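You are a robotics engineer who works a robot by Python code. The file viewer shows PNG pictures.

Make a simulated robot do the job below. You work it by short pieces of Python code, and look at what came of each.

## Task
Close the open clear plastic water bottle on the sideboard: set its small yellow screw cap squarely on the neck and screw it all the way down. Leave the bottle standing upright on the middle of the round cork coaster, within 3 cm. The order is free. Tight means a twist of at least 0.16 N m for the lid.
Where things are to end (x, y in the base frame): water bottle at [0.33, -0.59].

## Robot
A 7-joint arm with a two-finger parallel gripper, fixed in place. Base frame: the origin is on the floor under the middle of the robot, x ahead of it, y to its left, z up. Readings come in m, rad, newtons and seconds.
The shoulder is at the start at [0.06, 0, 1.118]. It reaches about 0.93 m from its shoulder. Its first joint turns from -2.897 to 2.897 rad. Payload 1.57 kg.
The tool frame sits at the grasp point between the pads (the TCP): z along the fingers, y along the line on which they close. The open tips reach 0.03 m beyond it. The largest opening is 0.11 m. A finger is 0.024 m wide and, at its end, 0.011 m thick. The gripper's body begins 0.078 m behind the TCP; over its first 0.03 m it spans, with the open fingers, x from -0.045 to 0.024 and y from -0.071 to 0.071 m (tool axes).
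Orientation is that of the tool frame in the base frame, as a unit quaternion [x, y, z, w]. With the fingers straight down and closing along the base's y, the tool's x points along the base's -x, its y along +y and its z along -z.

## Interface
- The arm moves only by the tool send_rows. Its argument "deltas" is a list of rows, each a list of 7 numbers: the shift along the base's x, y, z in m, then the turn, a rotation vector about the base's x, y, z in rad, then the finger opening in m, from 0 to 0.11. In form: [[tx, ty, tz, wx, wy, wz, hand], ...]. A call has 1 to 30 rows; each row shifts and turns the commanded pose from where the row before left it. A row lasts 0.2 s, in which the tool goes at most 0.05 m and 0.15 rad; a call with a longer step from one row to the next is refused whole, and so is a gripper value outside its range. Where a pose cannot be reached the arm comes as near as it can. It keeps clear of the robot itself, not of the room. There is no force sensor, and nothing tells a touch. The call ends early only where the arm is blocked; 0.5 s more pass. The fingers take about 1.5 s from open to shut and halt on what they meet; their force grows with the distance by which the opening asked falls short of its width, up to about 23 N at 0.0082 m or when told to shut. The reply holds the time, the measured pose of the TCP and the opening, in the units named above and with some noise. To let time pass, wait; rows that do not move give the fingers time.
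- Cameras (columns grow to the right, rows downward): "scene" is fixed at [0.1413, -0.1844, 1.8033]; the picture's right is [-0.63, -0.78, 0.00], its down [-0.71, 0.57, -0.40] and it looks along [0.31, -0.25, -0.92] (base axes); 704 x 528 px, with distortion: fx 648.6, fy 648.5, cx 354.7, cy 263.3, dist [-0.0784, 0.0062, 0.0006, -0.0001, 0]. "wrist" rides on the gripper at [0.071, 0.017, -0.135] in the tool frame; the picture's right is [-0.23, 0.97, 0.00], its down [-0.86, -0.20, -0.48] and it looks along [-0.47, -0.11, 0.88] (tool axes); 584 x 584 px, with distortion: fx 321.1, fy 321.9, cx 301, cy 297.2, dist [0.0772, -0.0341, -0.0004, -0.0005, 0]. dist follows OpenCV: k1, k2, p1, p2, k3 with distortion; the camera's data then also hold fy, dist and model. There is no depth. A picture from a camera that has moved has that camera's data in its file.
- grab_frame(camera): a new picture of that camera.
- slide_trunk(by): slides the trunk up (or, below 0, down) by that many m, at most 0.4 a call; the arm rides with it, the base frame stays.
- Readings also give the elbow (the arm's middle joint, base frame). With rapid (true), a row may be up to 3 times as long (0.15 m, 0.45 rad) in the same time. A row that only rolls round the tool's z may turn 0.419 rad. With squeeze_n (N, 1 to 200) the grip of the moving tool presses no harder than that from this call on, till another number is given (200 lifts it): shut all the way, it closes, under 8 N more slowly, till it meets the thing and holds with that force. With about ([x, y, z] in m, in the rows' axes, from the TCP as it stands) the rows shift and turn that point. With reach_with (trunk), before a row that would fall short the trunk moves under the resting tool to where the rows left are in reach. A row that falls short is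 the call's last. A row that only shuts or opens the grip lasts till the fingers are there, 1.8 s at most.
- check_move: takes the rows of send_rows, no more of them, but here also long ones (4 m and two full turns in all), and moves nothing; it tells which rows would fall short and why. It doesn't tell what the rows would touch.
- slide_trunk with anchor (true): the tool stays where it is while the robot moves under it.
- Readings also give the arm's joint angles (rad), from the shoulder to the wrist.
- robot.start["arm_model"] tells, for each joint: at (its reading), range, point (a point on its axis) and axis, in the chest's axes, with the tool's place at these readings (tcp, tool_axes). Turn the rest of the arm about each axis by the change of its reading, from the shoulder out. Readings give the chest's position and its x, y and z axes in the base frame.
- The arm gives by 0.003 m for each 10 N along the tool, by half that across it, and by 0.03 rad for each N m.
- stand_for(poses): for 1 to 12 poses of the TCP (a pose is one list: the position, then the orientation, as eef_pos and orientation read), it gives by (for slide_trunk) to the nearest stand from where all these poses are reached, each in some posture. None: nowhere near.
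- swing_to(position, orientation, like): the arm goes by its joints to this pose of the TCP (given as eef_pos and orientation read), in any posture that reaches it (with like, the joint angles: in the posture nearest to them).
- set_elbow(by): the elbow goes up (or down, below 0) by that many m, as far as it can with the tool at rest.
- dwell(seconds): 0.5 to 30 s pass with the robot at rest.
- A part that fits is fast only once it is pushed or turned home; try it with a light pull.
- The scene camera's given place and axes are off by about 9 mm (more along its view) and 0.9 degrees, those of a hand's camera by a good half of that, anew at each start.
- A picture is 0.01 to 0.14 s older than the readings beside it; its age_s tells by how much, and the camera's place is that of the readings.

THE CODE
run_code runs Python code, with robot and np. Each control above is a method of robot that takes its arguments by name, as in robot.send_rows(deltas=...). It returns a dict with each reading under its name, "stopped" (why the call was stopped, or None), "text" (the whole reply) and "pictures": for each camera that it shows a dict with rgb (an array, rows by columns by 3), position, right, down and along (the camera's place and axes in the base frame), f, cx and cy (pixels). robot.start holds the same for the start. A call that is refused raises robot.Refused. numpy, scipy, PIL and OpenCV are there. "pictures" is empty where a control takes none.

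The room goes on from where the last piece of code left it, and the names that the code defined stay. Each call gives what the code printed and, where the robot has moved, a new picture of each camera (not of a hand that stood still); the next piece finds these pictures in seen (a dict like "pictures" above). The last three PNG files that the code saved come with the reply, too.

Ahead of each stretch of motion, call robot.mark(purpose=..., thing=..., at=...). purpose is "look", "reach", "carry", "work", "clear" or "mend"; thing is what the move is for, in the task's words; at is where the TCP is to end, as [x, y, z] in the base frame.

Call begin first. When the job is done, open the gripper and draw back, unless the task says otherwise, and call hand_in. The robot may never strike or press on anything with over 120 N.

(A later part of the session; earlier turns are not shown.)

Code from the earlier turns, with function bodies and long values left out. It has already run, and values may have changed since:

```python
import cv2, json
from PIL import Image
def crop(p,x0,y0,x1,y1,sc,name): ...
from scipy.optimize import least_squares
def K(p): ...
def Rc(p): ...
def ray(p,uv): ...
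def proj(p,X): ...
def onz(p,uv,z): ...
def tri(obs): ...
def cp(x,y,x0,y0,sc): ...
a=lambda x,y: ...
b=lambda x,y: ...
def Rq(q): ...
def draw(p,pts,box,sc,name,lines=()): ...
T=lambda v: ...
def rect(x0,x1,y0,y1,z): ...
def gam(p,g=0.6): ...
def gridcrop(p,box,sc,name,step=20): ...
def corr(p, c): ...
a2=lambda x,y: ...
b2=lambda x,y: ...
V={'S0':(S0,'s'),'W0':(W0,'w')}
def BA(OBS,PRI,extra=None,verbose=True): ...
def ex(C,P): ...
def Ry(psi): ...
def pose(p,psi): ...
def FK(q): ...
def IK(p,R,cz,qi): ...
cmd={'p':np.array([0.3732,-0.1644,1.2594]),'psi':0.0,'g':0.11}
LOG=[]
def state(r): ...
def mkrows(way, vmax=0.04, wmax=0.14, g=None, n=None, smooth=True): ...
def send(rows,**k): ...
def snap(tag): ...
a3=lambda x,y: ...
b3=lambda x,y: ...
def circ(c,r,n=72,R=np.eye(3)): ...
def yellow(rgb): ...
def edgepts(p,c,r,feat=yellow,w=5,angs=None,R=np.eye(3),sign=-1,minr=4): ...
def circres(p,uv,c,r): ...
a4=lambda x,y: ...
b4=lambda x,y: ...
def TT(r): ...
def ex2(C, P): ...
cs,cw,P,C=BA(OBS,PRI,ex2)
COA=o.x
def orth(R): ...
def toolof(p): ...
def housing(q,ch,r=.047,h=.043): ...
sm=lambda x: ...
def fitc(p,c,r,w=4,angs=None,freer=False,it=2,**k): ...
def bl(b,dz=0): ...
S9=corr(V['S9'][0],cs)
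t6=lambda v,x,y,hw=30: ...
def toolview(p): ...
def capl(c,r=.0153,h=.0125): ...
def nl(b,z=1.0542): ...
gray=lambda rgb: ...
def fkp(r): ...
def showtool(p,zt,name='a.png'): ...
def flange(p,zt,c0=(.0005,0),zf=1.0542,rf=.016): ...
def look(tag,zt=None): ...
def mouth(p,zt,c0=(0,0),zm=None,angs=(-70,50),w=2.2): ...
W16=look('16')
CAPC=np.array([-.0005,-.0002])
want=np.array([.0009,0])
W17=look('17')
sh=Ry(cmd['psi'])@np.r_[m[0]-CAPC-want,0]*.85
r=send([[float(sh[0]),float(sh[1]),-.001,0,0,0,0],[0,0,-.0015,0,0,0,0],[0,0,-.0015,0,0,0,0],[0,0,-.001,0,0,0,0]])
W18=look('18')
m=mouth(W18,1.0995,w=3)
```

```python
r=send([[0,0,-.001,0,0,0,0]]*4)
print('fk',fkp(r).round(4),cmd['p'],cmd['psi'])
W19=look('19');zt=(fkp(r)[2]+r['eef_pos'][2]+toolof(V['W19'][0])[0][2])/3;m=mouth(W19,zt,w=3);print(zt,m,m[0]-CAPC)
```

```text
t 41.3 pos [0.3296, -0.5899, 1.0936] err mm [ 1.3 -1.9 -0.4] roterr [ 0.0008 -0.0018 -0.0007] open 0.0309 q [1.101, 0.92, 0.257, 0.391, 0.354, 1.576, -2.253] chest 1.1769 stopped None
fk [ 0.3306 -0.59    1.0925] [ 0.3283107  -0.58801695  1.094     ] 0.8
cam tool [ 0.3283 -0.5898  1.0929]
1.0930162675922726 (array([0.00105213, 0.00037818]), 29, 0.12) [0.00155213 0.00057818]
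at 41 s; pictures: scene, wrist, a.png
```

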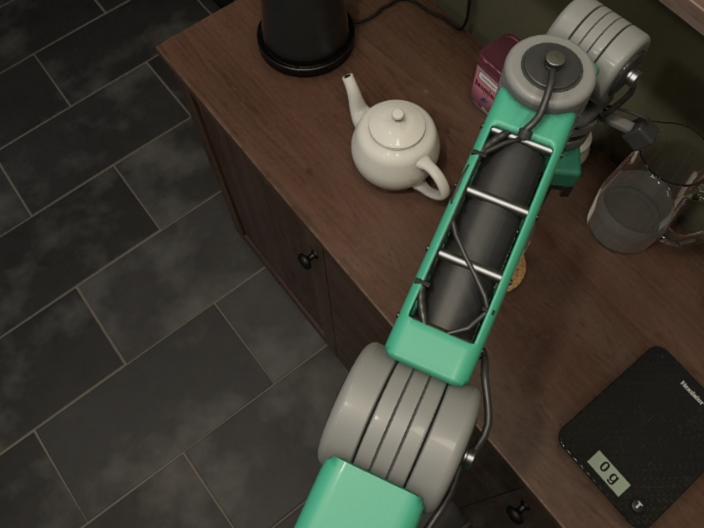

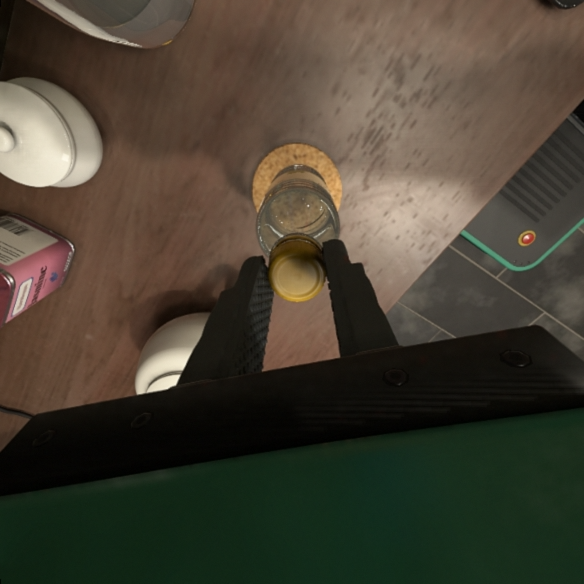

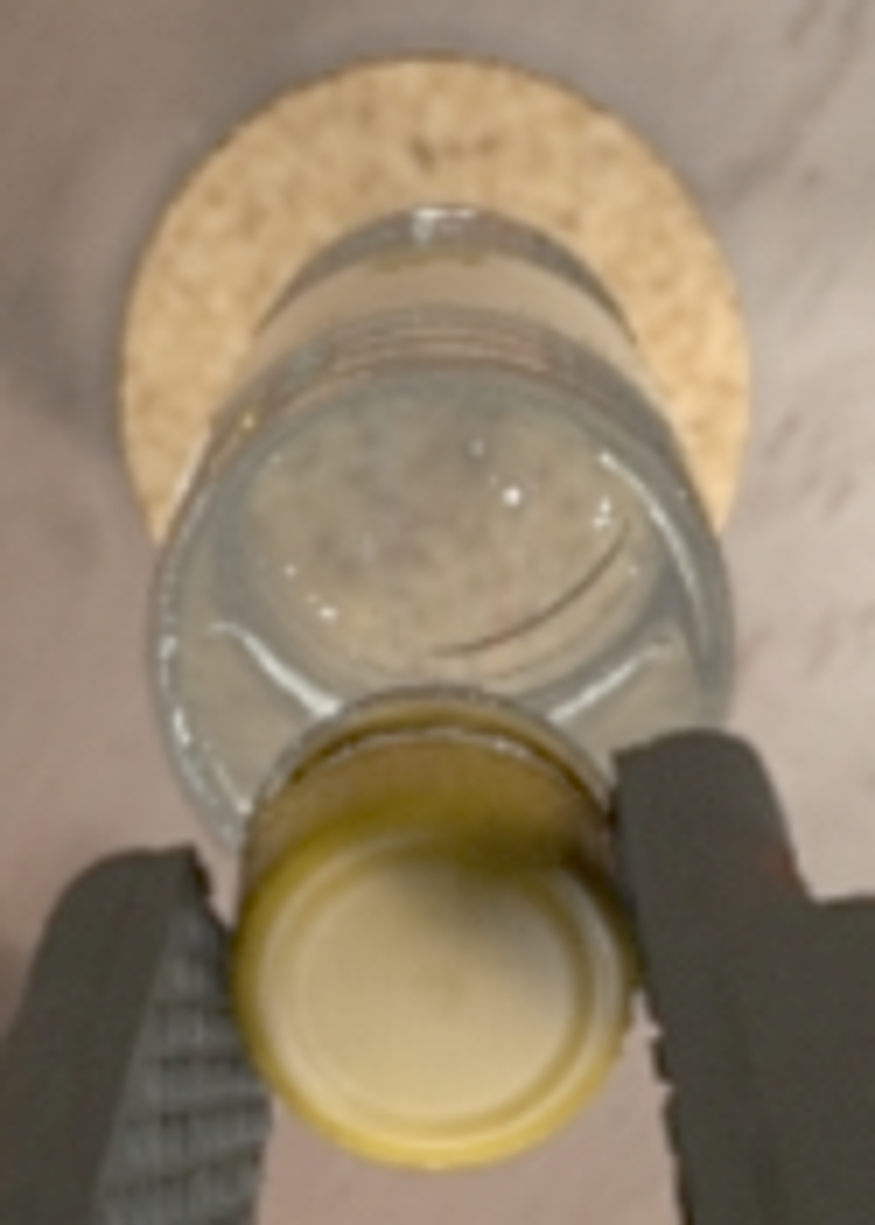

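```python
robot.mark(purpose='work',thing='yellow screw cap',at=[.328,-.590,1.088])
def status(tag,r):
    W=look(tag);zt=(fkp(r)[2]+r['eef_pos'][2]+toolof(V['W'+tag][0])[0][2])/3
    try: m=mouth(W,zt,c0=(.001,0),w=2.5)
    except Exception as e: m=e
    print('cmd',cmd['p'].round(4),'psi',round(cmd['psi'],3),'fk',fkp(r).round(4),'z %.4f'%zt,'push mm %.1f'%((zt-cmd['p'][2]+.0005)*1e3),m)
    print([l for l in r['text'].split('\n') if 'allow' in l]);return W
r=send([[0,0,-.00125,0,0,0,0]]*4)
W20=status('20',r)
```

```text
t 42.3 pos [0.3296, -0.5893, 1.0931] err mm [ 1.3 -1.3  4.1] roterr [-0.0029 -0.0034 -0.0033] open 0.0309 q [1.101, 0.908, 0.291, 0.365, 0.37, 1.576, -2.269] chest 1.177 stopped None
cam tool [ 0.3275 -0.5885  1.0929]
cmd [ 0.3283 -0.588   1.089 ] psi 0.8 fk [ 0.3292 -0.5898  1.0921] z 1.0927 push mm 4.2 (array([0.00111278, 0.00029892]), 30, 0.1)
["joints allow a turn about the tool's z of: [5.585, -1.571]"]
at 42 s; pictures: scene, wrist, a.png
```

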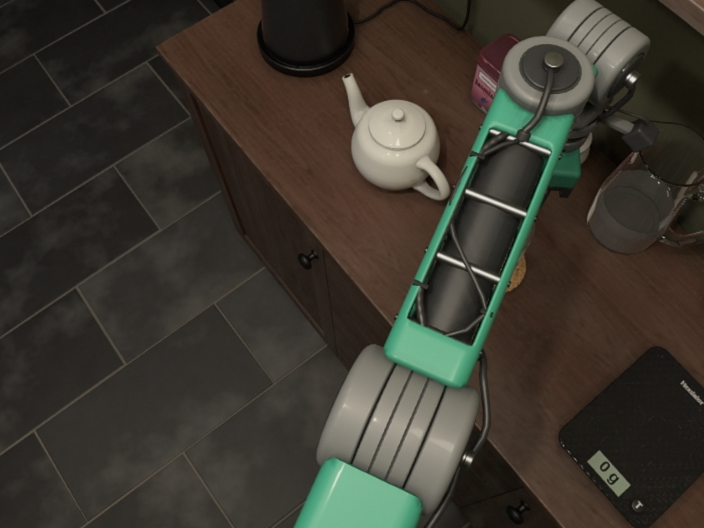

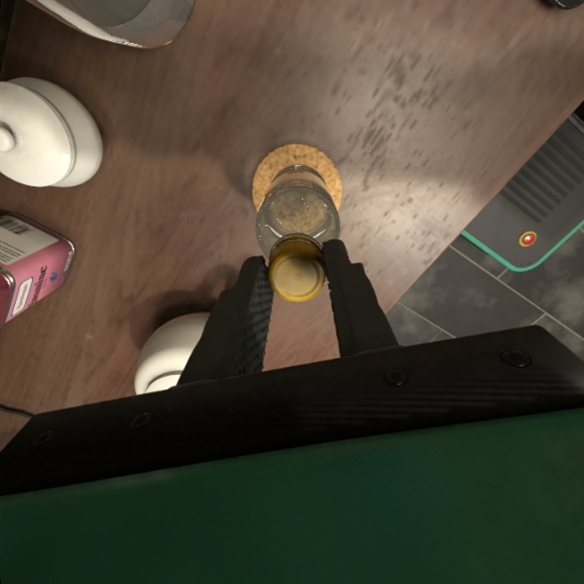

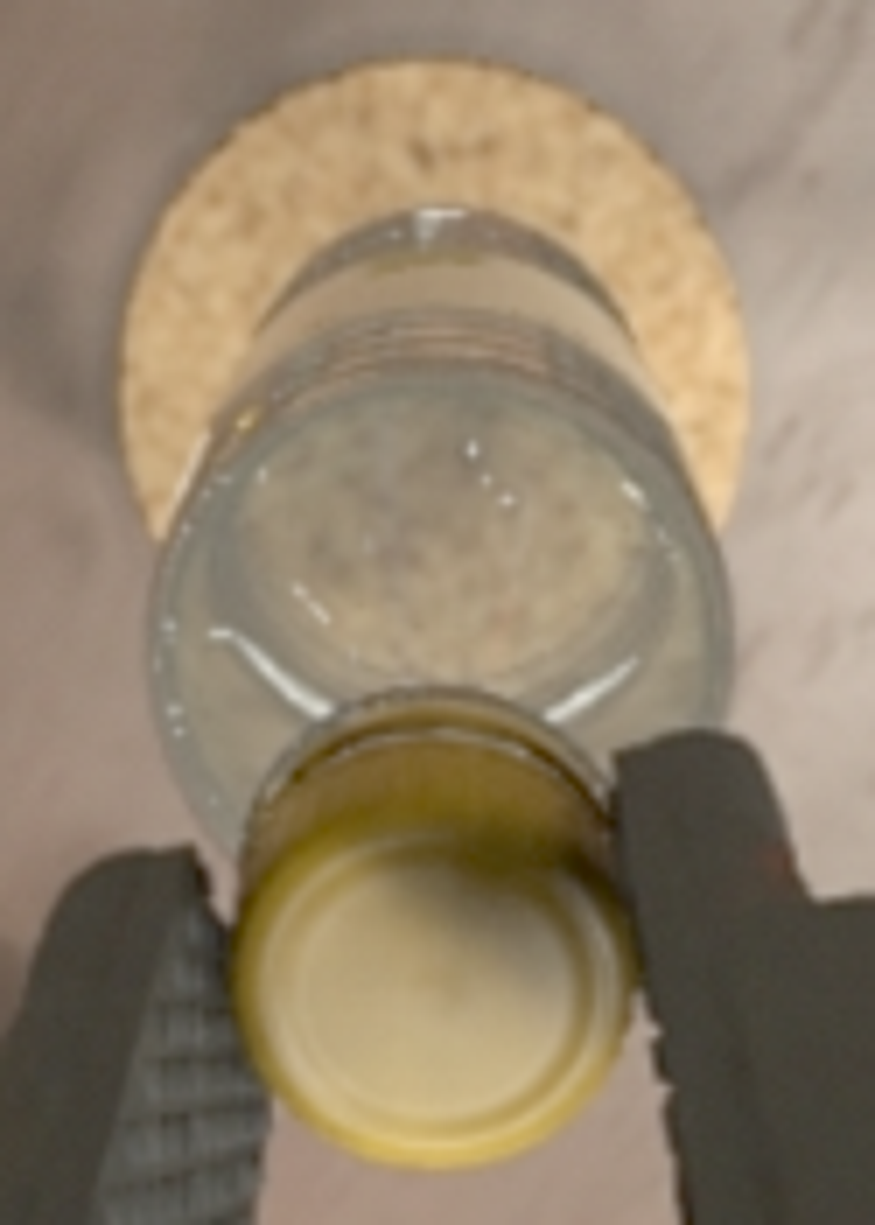

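```python
def screw(ang,dz,step=.14,dxy=(0,0)):
    n=int(np.ceil(ang/step))+1;w=np.ones(n);w[0]=w[-1]=.5;w/=w.sum()
    return [[float(dxy[0]*k),float(dxy[1]*k),float(dz*k),0,0,float(-ang*k),0] for k in w]
r=send(screw(1.55,-.0005))
W21=status('21',r)
```

```text
t 45.2 pos [0.3292, -0.589, 1.0929] err mm [ 0.9 -1.   4.4] roterr [-0.0007 -0.0019  0.0046] open 0.0309 q [1.065, 1.079, -0.024, 0.511, 0.695, 1.573, -1.014] chest 1.1768 stopped None
cam tool [ 0.3299 -0.5892  1.0912]
cmd [ 0.3283 -0.588   1.0885] psi -0.75 fk [ 0.3302 -0.5883  1.0913] z 1.0918 push mm 3.8 (array([0.0010695 , 0.00010782]), 30, 0.11)
["joints allow a turn about the tool's z of: [4.014, -3.142]"]
at 45 s; pictures: scene, wrist, a.png
```

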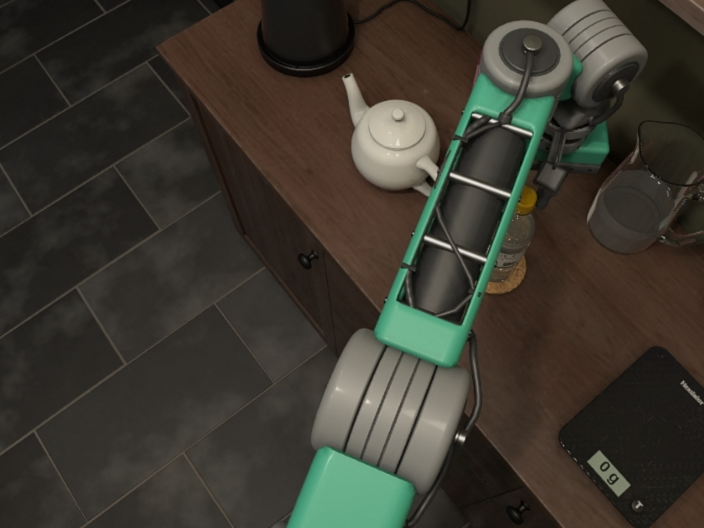

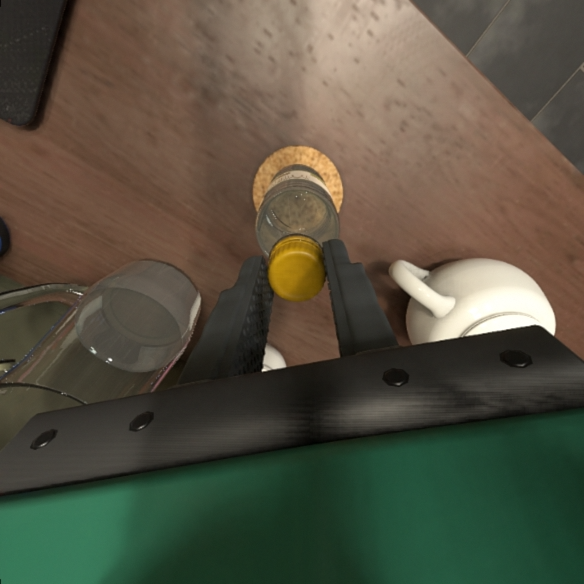

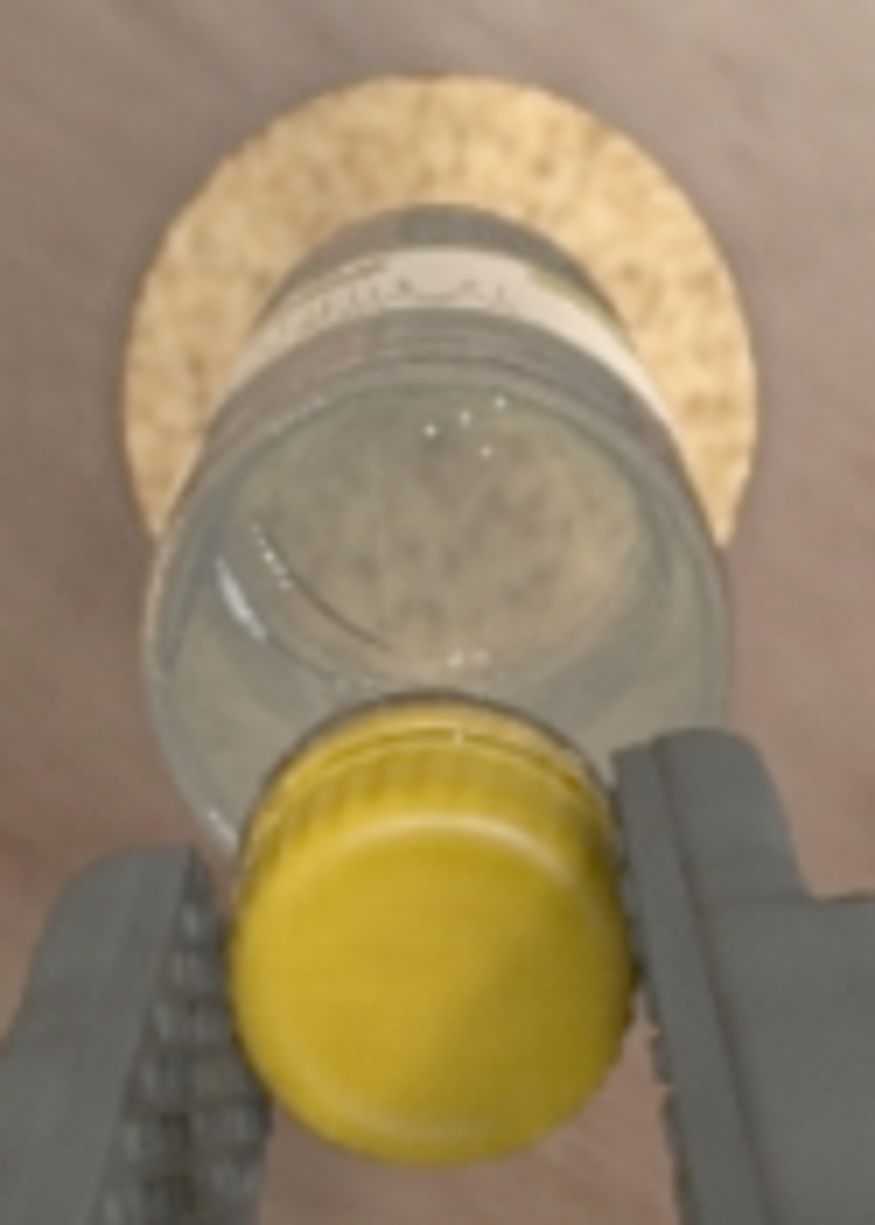

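```python
def sample(p,X):
    uv=proj(p,X.reshape(-1,3)).reshape(*X.shape[:2],2).astype(np.float32)
    return cv2.remap(p['rgb'],uv[...,0],uv[...,1],cv2.INTER_CUBIC)
AZ=np.radians(np.arange(0,360,.25))
def label(p,b,zs=np.arange(.965,.895,-.0005),r=.0317):
    X=np.stack([b[0]+r*np.cos(AZ)[None]+0*zs[:,None],b[1]+r*np.sin(AZ)[None]+0*zs[:,None],zs[:,None]+0*AZ[None]],-1)
    im=sample(gam(p,.7),X);d=np.array(p['position'][:2])-b
    vis=(np.cos(AZ)*d[0]+np.sin(AZ)*d[1])>r*1.15;im[:,~vis]=0;return im
def coaster(p,c,rs=np.arange(.05,.033,-.00025)):
    X=np.stack([c[0]+rs[:,None]*np.cos(AZ),c[1]+rs[:,None]*np.sin(AZ),.8535+0*rs[:,None]*AZ],-1);return sample(p,X)
def cfit(p):
    az=np.arctan2(*(np.array(p['position'][:2])-COA[:2])[::-1])
    e=edgepts(p,COA[:3],COA[3],w=5,angs=az+np.radians(np.linspace(-100,100,40)))
    return least_squares(lambda x:circres(p,e,np.r_[x,COA[2]],COA[3]),COA[:2],loss='cauchy',f_scale=.4,x_scale=.001).x
def tag(im,t):
    im=im.copy();cv2.putText(im,t,(2,14),0,.5,(0,255,255),1)
    for a_ in range(0,360,30): cv2.line(im,(a_*4,im.shape[0]-6),(a_*4,im.shape[0]),(0,255,255),1)
    return im
C['S9']=S9
def sheets(vs,ws):
    L=[]
    for v in vs:
        p=C[v];b=np.array([.3272,-.5905]) if v[0]=='S' else toolof(V[v][0])[0][:2]
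        if v=='S9': b=np.array([.3266,-.5918])
        L.append(tag(label(p,b),v))
    Image.fromarray(np.vstack(L)).save('b.png')
    Image.fromarray(np.vstack([tag(coaster(C[v],cfit(C[v])),v) for v in ws])).save('c.png')
sheets(['S9','S21','W14','W20','W21'],['W2','W4','W14','W20','W21'])
draw(gam(C['S21'],.7),[],(470,170,570,300),8,'a.png')
```

```text
at 45 s; pictures: b.png, c.png, a.png
```

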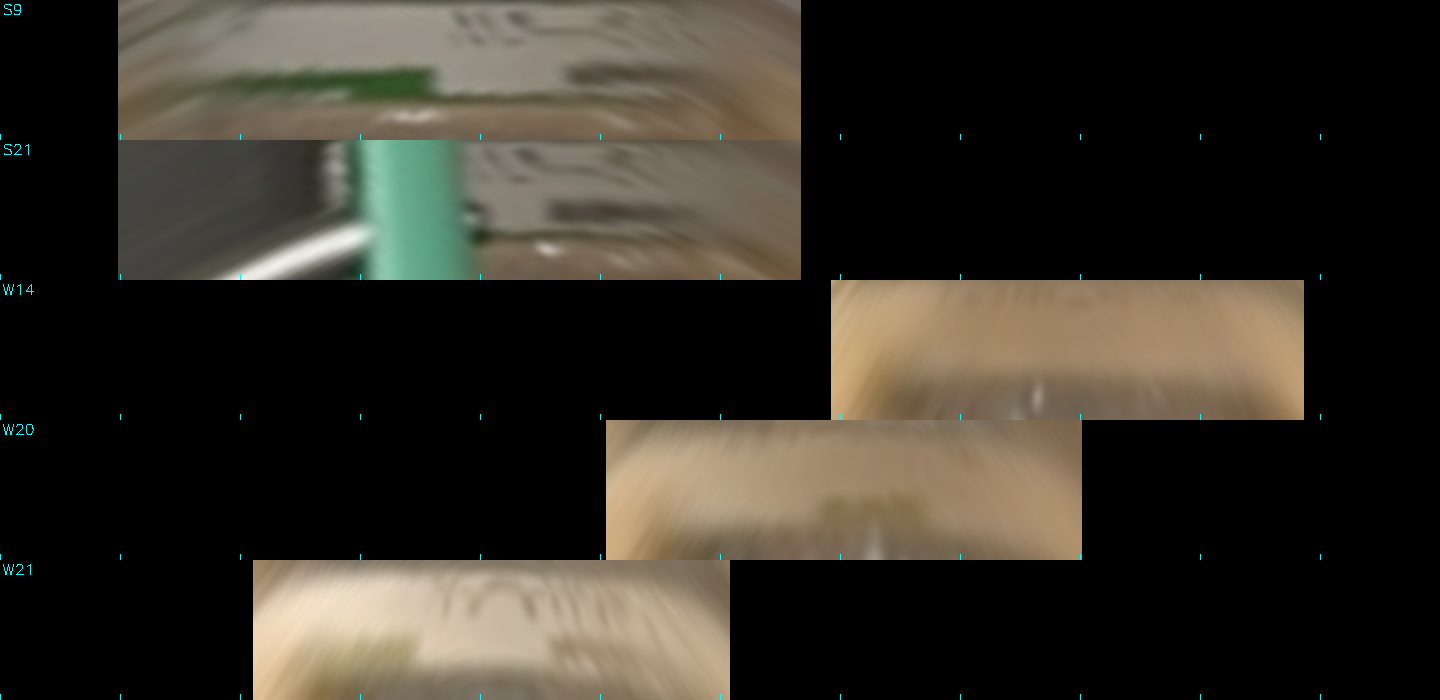

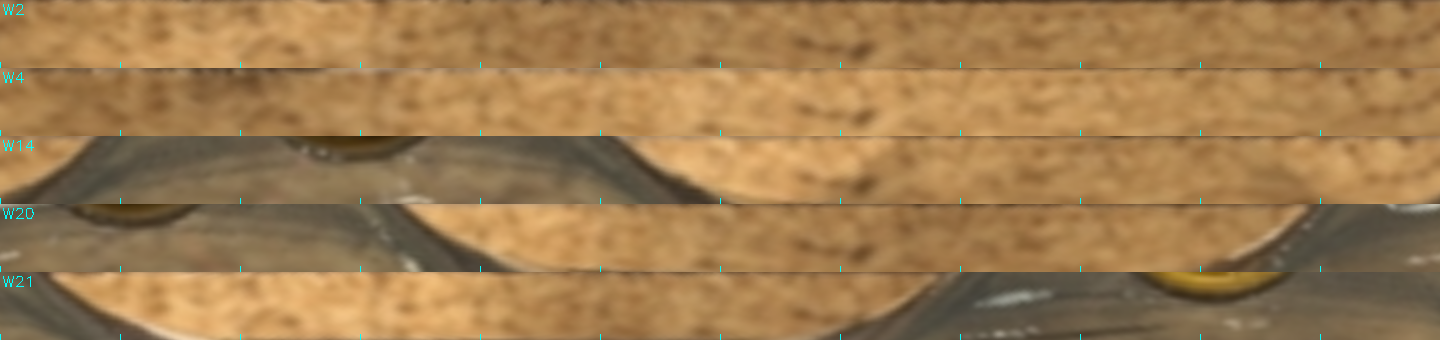

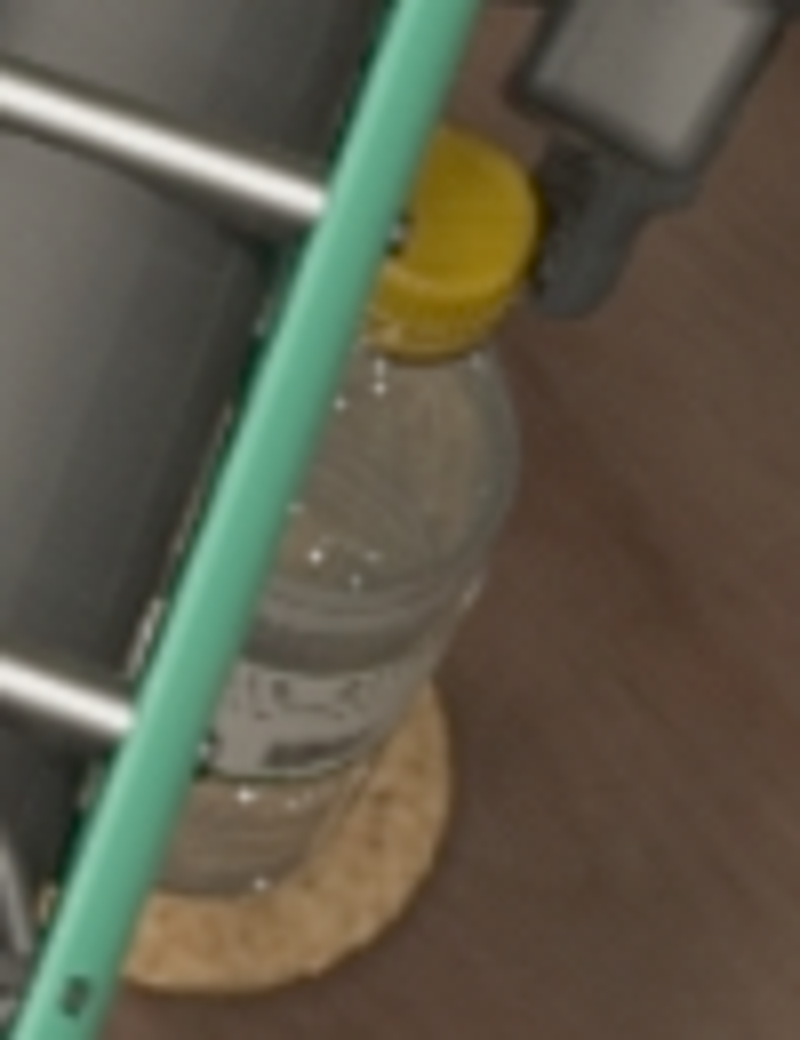

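```python
rows=screw(2.2,-.0016);print(robot.check_move(deltas=rows)['text'])
r=send(rows)
W22=status('22',r)
sheets(['S9','S21','S22','W21','W22'],['W2','W21','W22'])
```

```text
every row is in reach
t 48.9 pos [0.3299, -0.5902, 1.0899] err mm [ 1.6 -2.2  3. ] roterr [-0.004  -0.0004  0.0048] open 0.0309 q [1.065, 1.173, -0.197, 0.592, 0.716, 1.569, 1.168] chest 1.1768 stopped None
cam tool [ 0.3296 -0.5915  1.0892]
cmd [ 0.3283 -0.588   1.0869] psi -2.95 fk [ 0.3292 -0.5903  1.0894] z 1.0895 push mm 3.1 (array([0.00141247, 0.00012444]), 30, 0.18)
["joints allow a turn about the tool's z of: [1.745, -5.411]"]
at 49 s; pictures: scene, wrist, a.png, b.png, c.png
```

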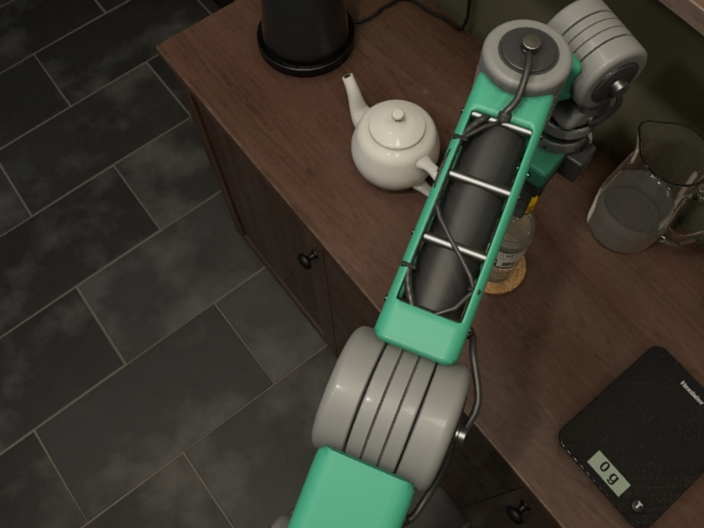

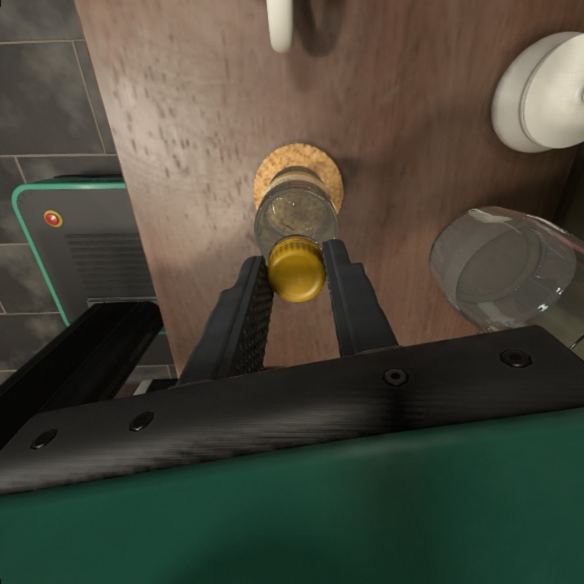

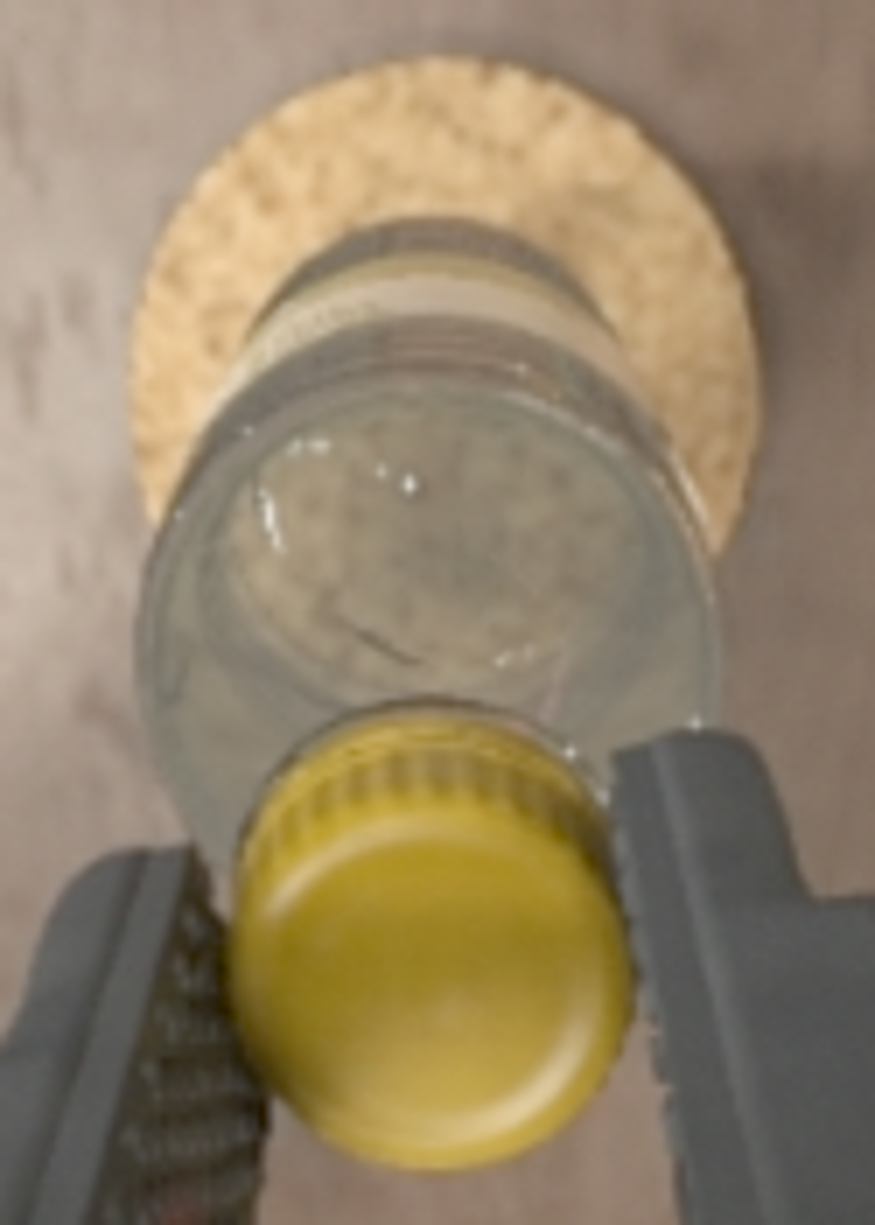

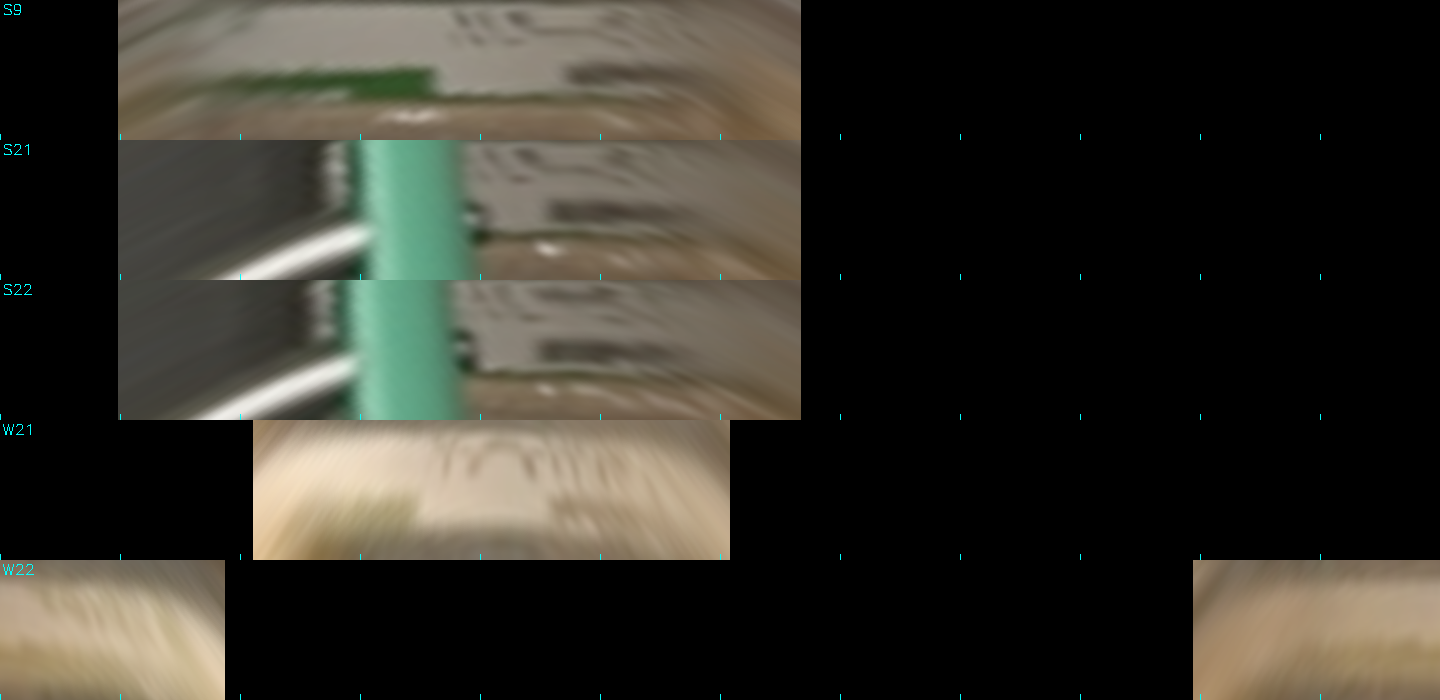

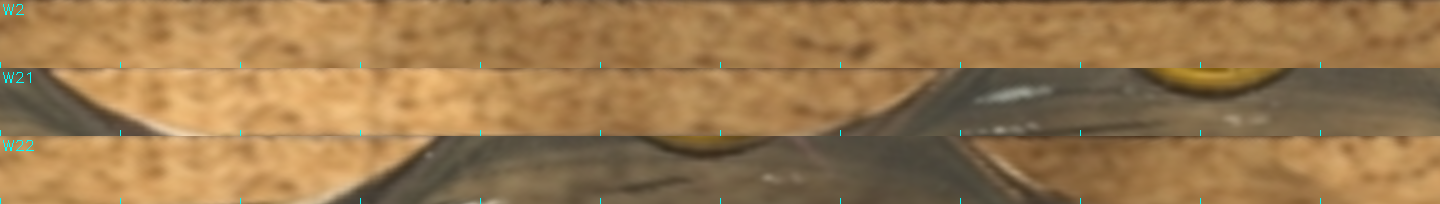

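```python
RD_={'W13':LOG[-10]}
tags=['W13','W14','W15','W16','W17','W18','W19','W20','W21','W22']
RD_=dict(zip(tags,LOG[-10:]));print([RD_[t]['time_s'] for t in tags])
def lean(v,r,zt,show=None):
    tv=toolview(C[v]);_,Rf,_=FK(np.array(r['joint angles']))
    ec=edgepts(tv,[0,0,zt-.8535],.0503,w=5,angs=np.radians(np.linspace(-105,95,40)))
    oc=least_squares(lambda x:circres(tv,ec,np.r_[x[:2],zt-.8535],.0503),[0,0],loss='cauchy',f_scale=.4,x_scale=.001).x
    c=np.array([0.,0])
    for w in(4,2):
        eb=edgepts(tv,[*c,zt-.864],.031,feat=yellow,sign=1,w=w,angs=np.radians(np.linspace(-50,65,30)),minr=3)
        o=least_squares(lambda x:circres(tv,eb,np.r_[x[:2],zt-.864],.031),c,loss='cauchy',f_scale=.4,x_scale=.001);c=o.x
    hand=-(Rf@np.r_[oc,zt-.8535])[:2];base=hand+(Rf@np.r_[c,zt-.864])[:2]
    print(v,'hand-coaster mm',(hand*1e3).round(1),'base-coaster',(base*1e3).round(1),'hand-base',((hand-base)*1e3).round(1),'tool frame base',(c*1e3).round(1),'res',np.median(abs(o.fun)).round(2),'tilt',Rf[:2,2].round(4))
for v,zt in zip(tags,[1.1072,1.0995,1.1003,1.105,1.103,1.0978,1.093,1.0927,1.0918,1.0895]): lean(v,RD_[v],zt)
```

```text
[33.1, 34.2, 36.4, 38.5, 39.2, 40.2, 41.3, 42.3, 45.2, 48.9]
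W13 hand-coaster mm [-3.  -0.2] base-coaster [-1.4 -0. ] hand-base [-1.6 -0.2] tool frame base [ 0.3 -1.7] res 0.13 tilt [-0.0003  0.0004]
W14 hand-coaster mm [-2.  -0.4] base-coaster [-1.6 -0. ] hand-base [-0.4 -0.4] tool frame base [-0.8 -0.4] res 0.18 tilt [ 0.0009 -0.0023]
W15 hand-coaster mm [-1.  -0.3] base-coaster [-1.7  1. ] hand-base [ 0.7 -1.3] tool frame base [0.4 2. ] res 0.08 tilt [0.0041 0.0008]
W16 hand-coaster mm [-1.2 -0.3] base-coaster [-2.1  1.2] hand-base [ 0.9 -1.4] tool frame base [-0.   1.9] res 0.12 tilt [0.0021 0.0002]
W17 hand-coaster mm [-3.   3.3] base-coaster [-2.   1.1] hand-base [-1.1  2.2] tool frame base [ 1.3 -2.4] res 0.15 tilt [0.001  0.0019]
W18 hand-coaster mm [-1.3  1.8] base-coaster [-2.   1.1] hand-base [0.7 0.7] tool frame base [ 1.5 -0.2] res 0.14 tilt [0.0009 0.0019]
W19 hand-coaster mm [-1.2  1.4] base-coaster [-1.7  0.9] hand-base [0.5 0.5] tool frame base [ 1.3 -0.4] res 0.17 tilt [0.0006 0.0028]
W20 hand-coaster mm [-1.8  2.3] base-coaster [-1.6  0.9] hand-base [-0.1  1.5] tool frame base [ 1.2 -0.6] res 0.1 tilt [ 0.0025 -0.0008]
W21 hand-coaster mm [-0.3  2.8] base-coaster [-1.9  2.4] hand-base [1.6 0.4] tool frame base [ 1.6 -1.5] res 0.17 tilt [ 0.0026 -0.0019]
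W22 hand-coaster mm [-0.4  0.1] base-coaster [0.  1.8] hand-base [-0.4 -1.7] tool frame base [ 0.7 -2.5] res 0.18 tilt [ 0.0009 -0.0041]
at 49 s; pictures: none, as the robot has not moved
```

```python
r=send(screw(.85,-.0032,dxy=(-.0003,.0006)))
W23=status('23',r);lean('W23',r,1.089)
def sheets2(vs,ws,off=0):
    L=[]
    for v in vs:
        p=C[v];b=np.array([.3272,-.5905]) if v[0]=='S' else toolof(V[v][0])[0][:2]
        L.append(tag(label(p,b),v)[:,:900] if v[0]=='S' else tag(label(p,b),v)[:,:900])
    Image.fromarray(np.vstack(L)).save('b.png')
    Image.fromarray(np.vstack([tag(coaster(C[v],cfit(C[v])),v) for v in ws])).save('c.png')
sheets2(['S21','S22','S23'],['W2','W22','W23'])
```

```text
t 50.9 pos [0.3298, -0.5883, 1.0899] err mm [ 1.8 -0.9  6.2] roterr [-0.0082  0.0007  0.0067] open 0.031 q [1.059, 1.176, -0.206, 0.6, 0.74, 1.564, 1.995] chest 1.1773 stopped None
cam tool [ 0.3291 -0.5906  1.0898]
cmd [ 0.328  -0.5874  1.0837] psi -3.8 fk [ 0.33   -0.588   1.0897] z 1.0898 push mm 6.6 (array([ 0.00095267, -0.0001218 ]), 29, 0.14)
["joints allow a turn about the tool's z of: [1.047, -6.283]"]
W23 hand-coaster mm [-0.9  1.2] base-coaster [0.5 1.5] hand-base [-1.4 -0.3] tool frame base [ 0.2 -2.6] res 0.2 tilt [-0.0013 -0.0072]
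at 51 s; pictures: scene, wrist, a.png, b.png, c.png
```

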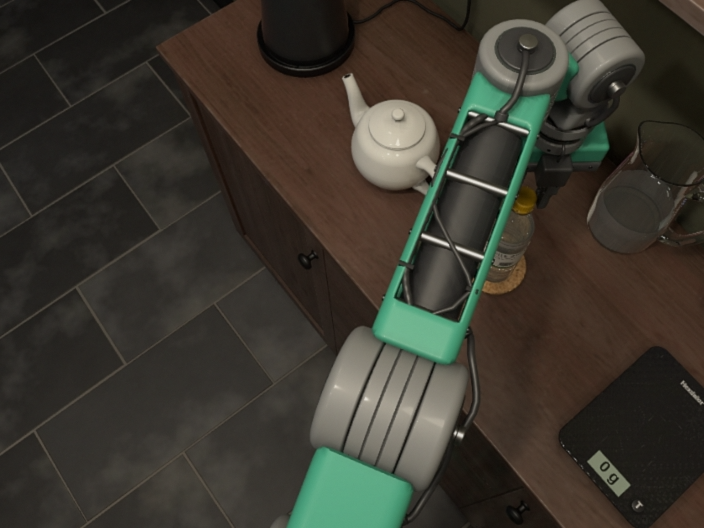

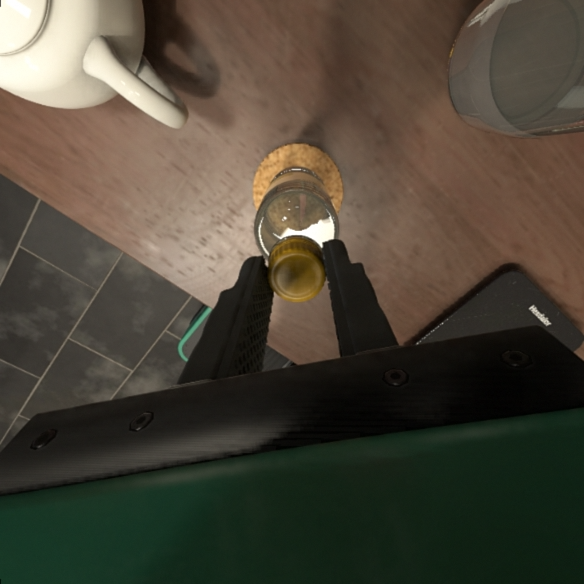

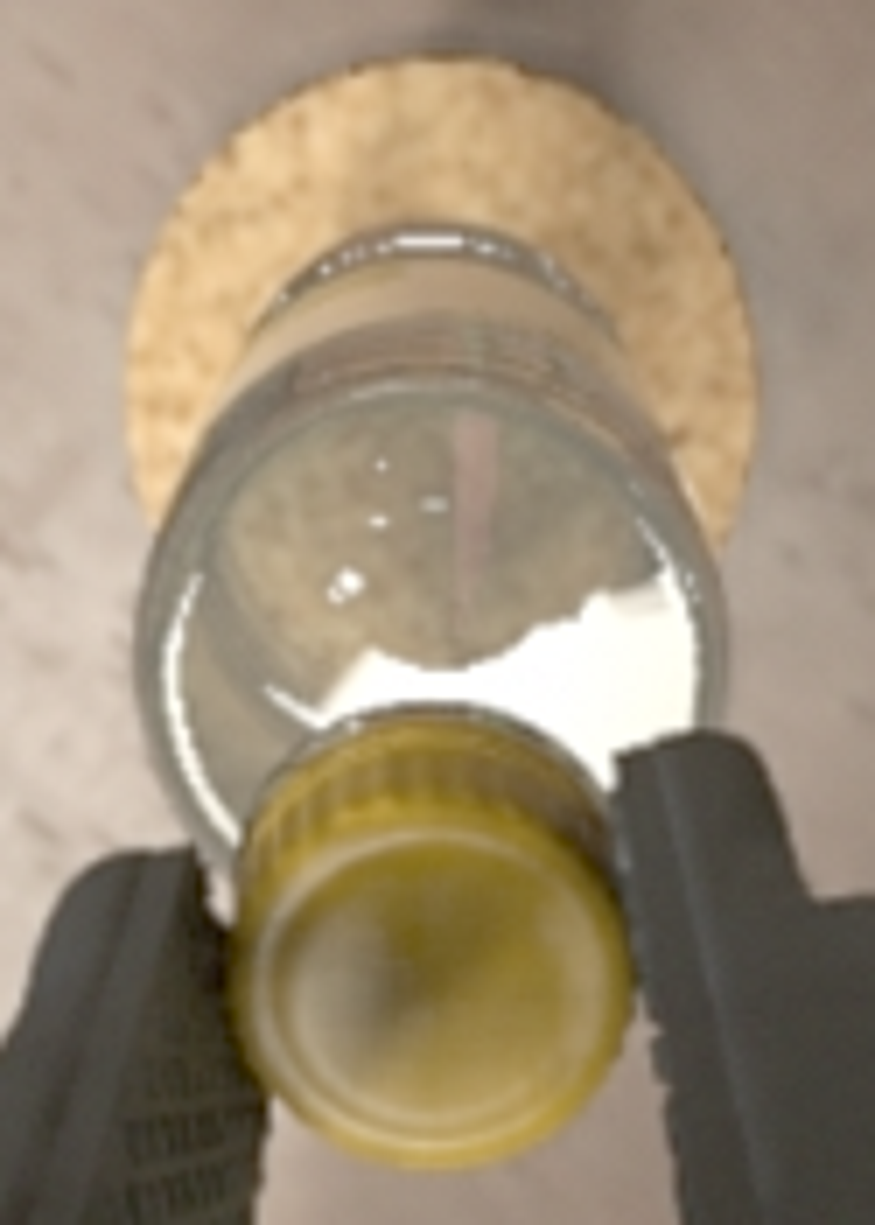

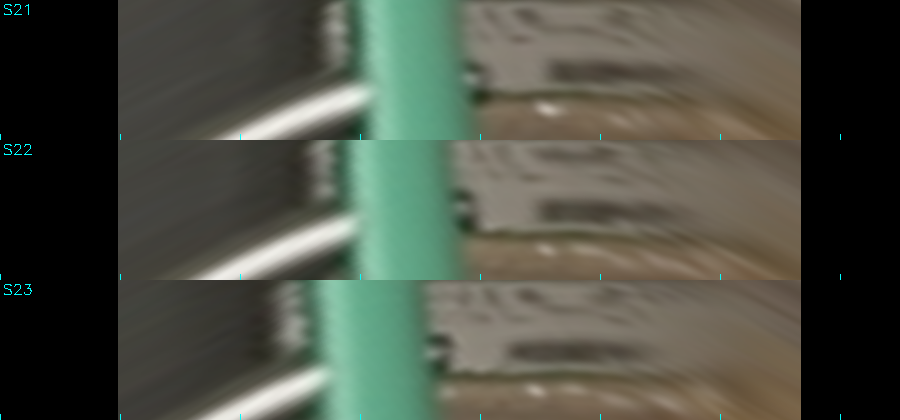

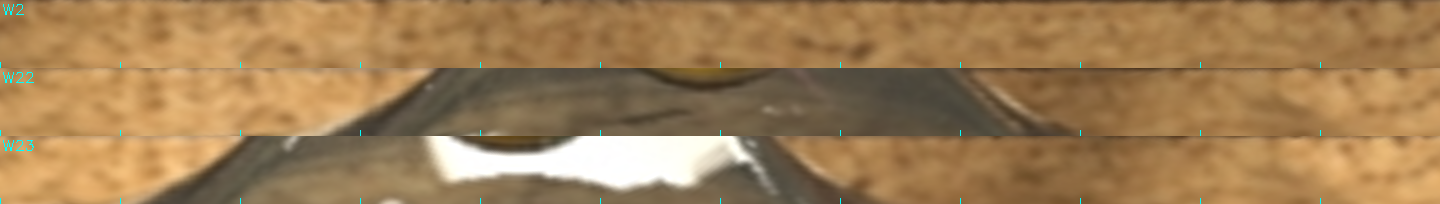

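```python
r=send(screw(.35,0,step=.1))
W24=status('24',r);lean('W24',r,1.0895)
q=r['joint angles'];print('lag',-cmd['psi']-(q[0]+q[4]+q[6]))
sheets2(['S21','S22','S23','S24'],['W2','W23','W24'])
```

```text
t 52.6 pos [0.3283, -0.5891, 1.0907] err mm [ 0.3 -1.7  7. ] roterr [-0.008   0.0021 -0.0003] open 0.0306 q [1.056, 1.175, -0.206, 0.602, 0.764, 1.56, 2.33] chest 1.1772 stopped None
cam tool [ 0.3282 -0.5904  1.0897]
cmd [ 0.328  -0.5874  1.0837] psi -4.15 fk [ 0.3294 -0.5874  1.0895] z 1.0900 push mm 6.8 (array([0.00093802, 0.00001232]), 29, 0.1)
["joints allow a turn about the tool's z of: [0.698, -6.283]"]
W24 hand-coaster mm [-2.2  2.5] base-coaster [-1.7  1.4] hand-base [-0.5  1.1] tool frame base [-0.4 -1.6] res 0.15 tilt [-0.0029 -0.0102]
lag -8.881784197001252e-16
at 53 s; pictures: scene, wrist, a.png, b.png, c.png
```

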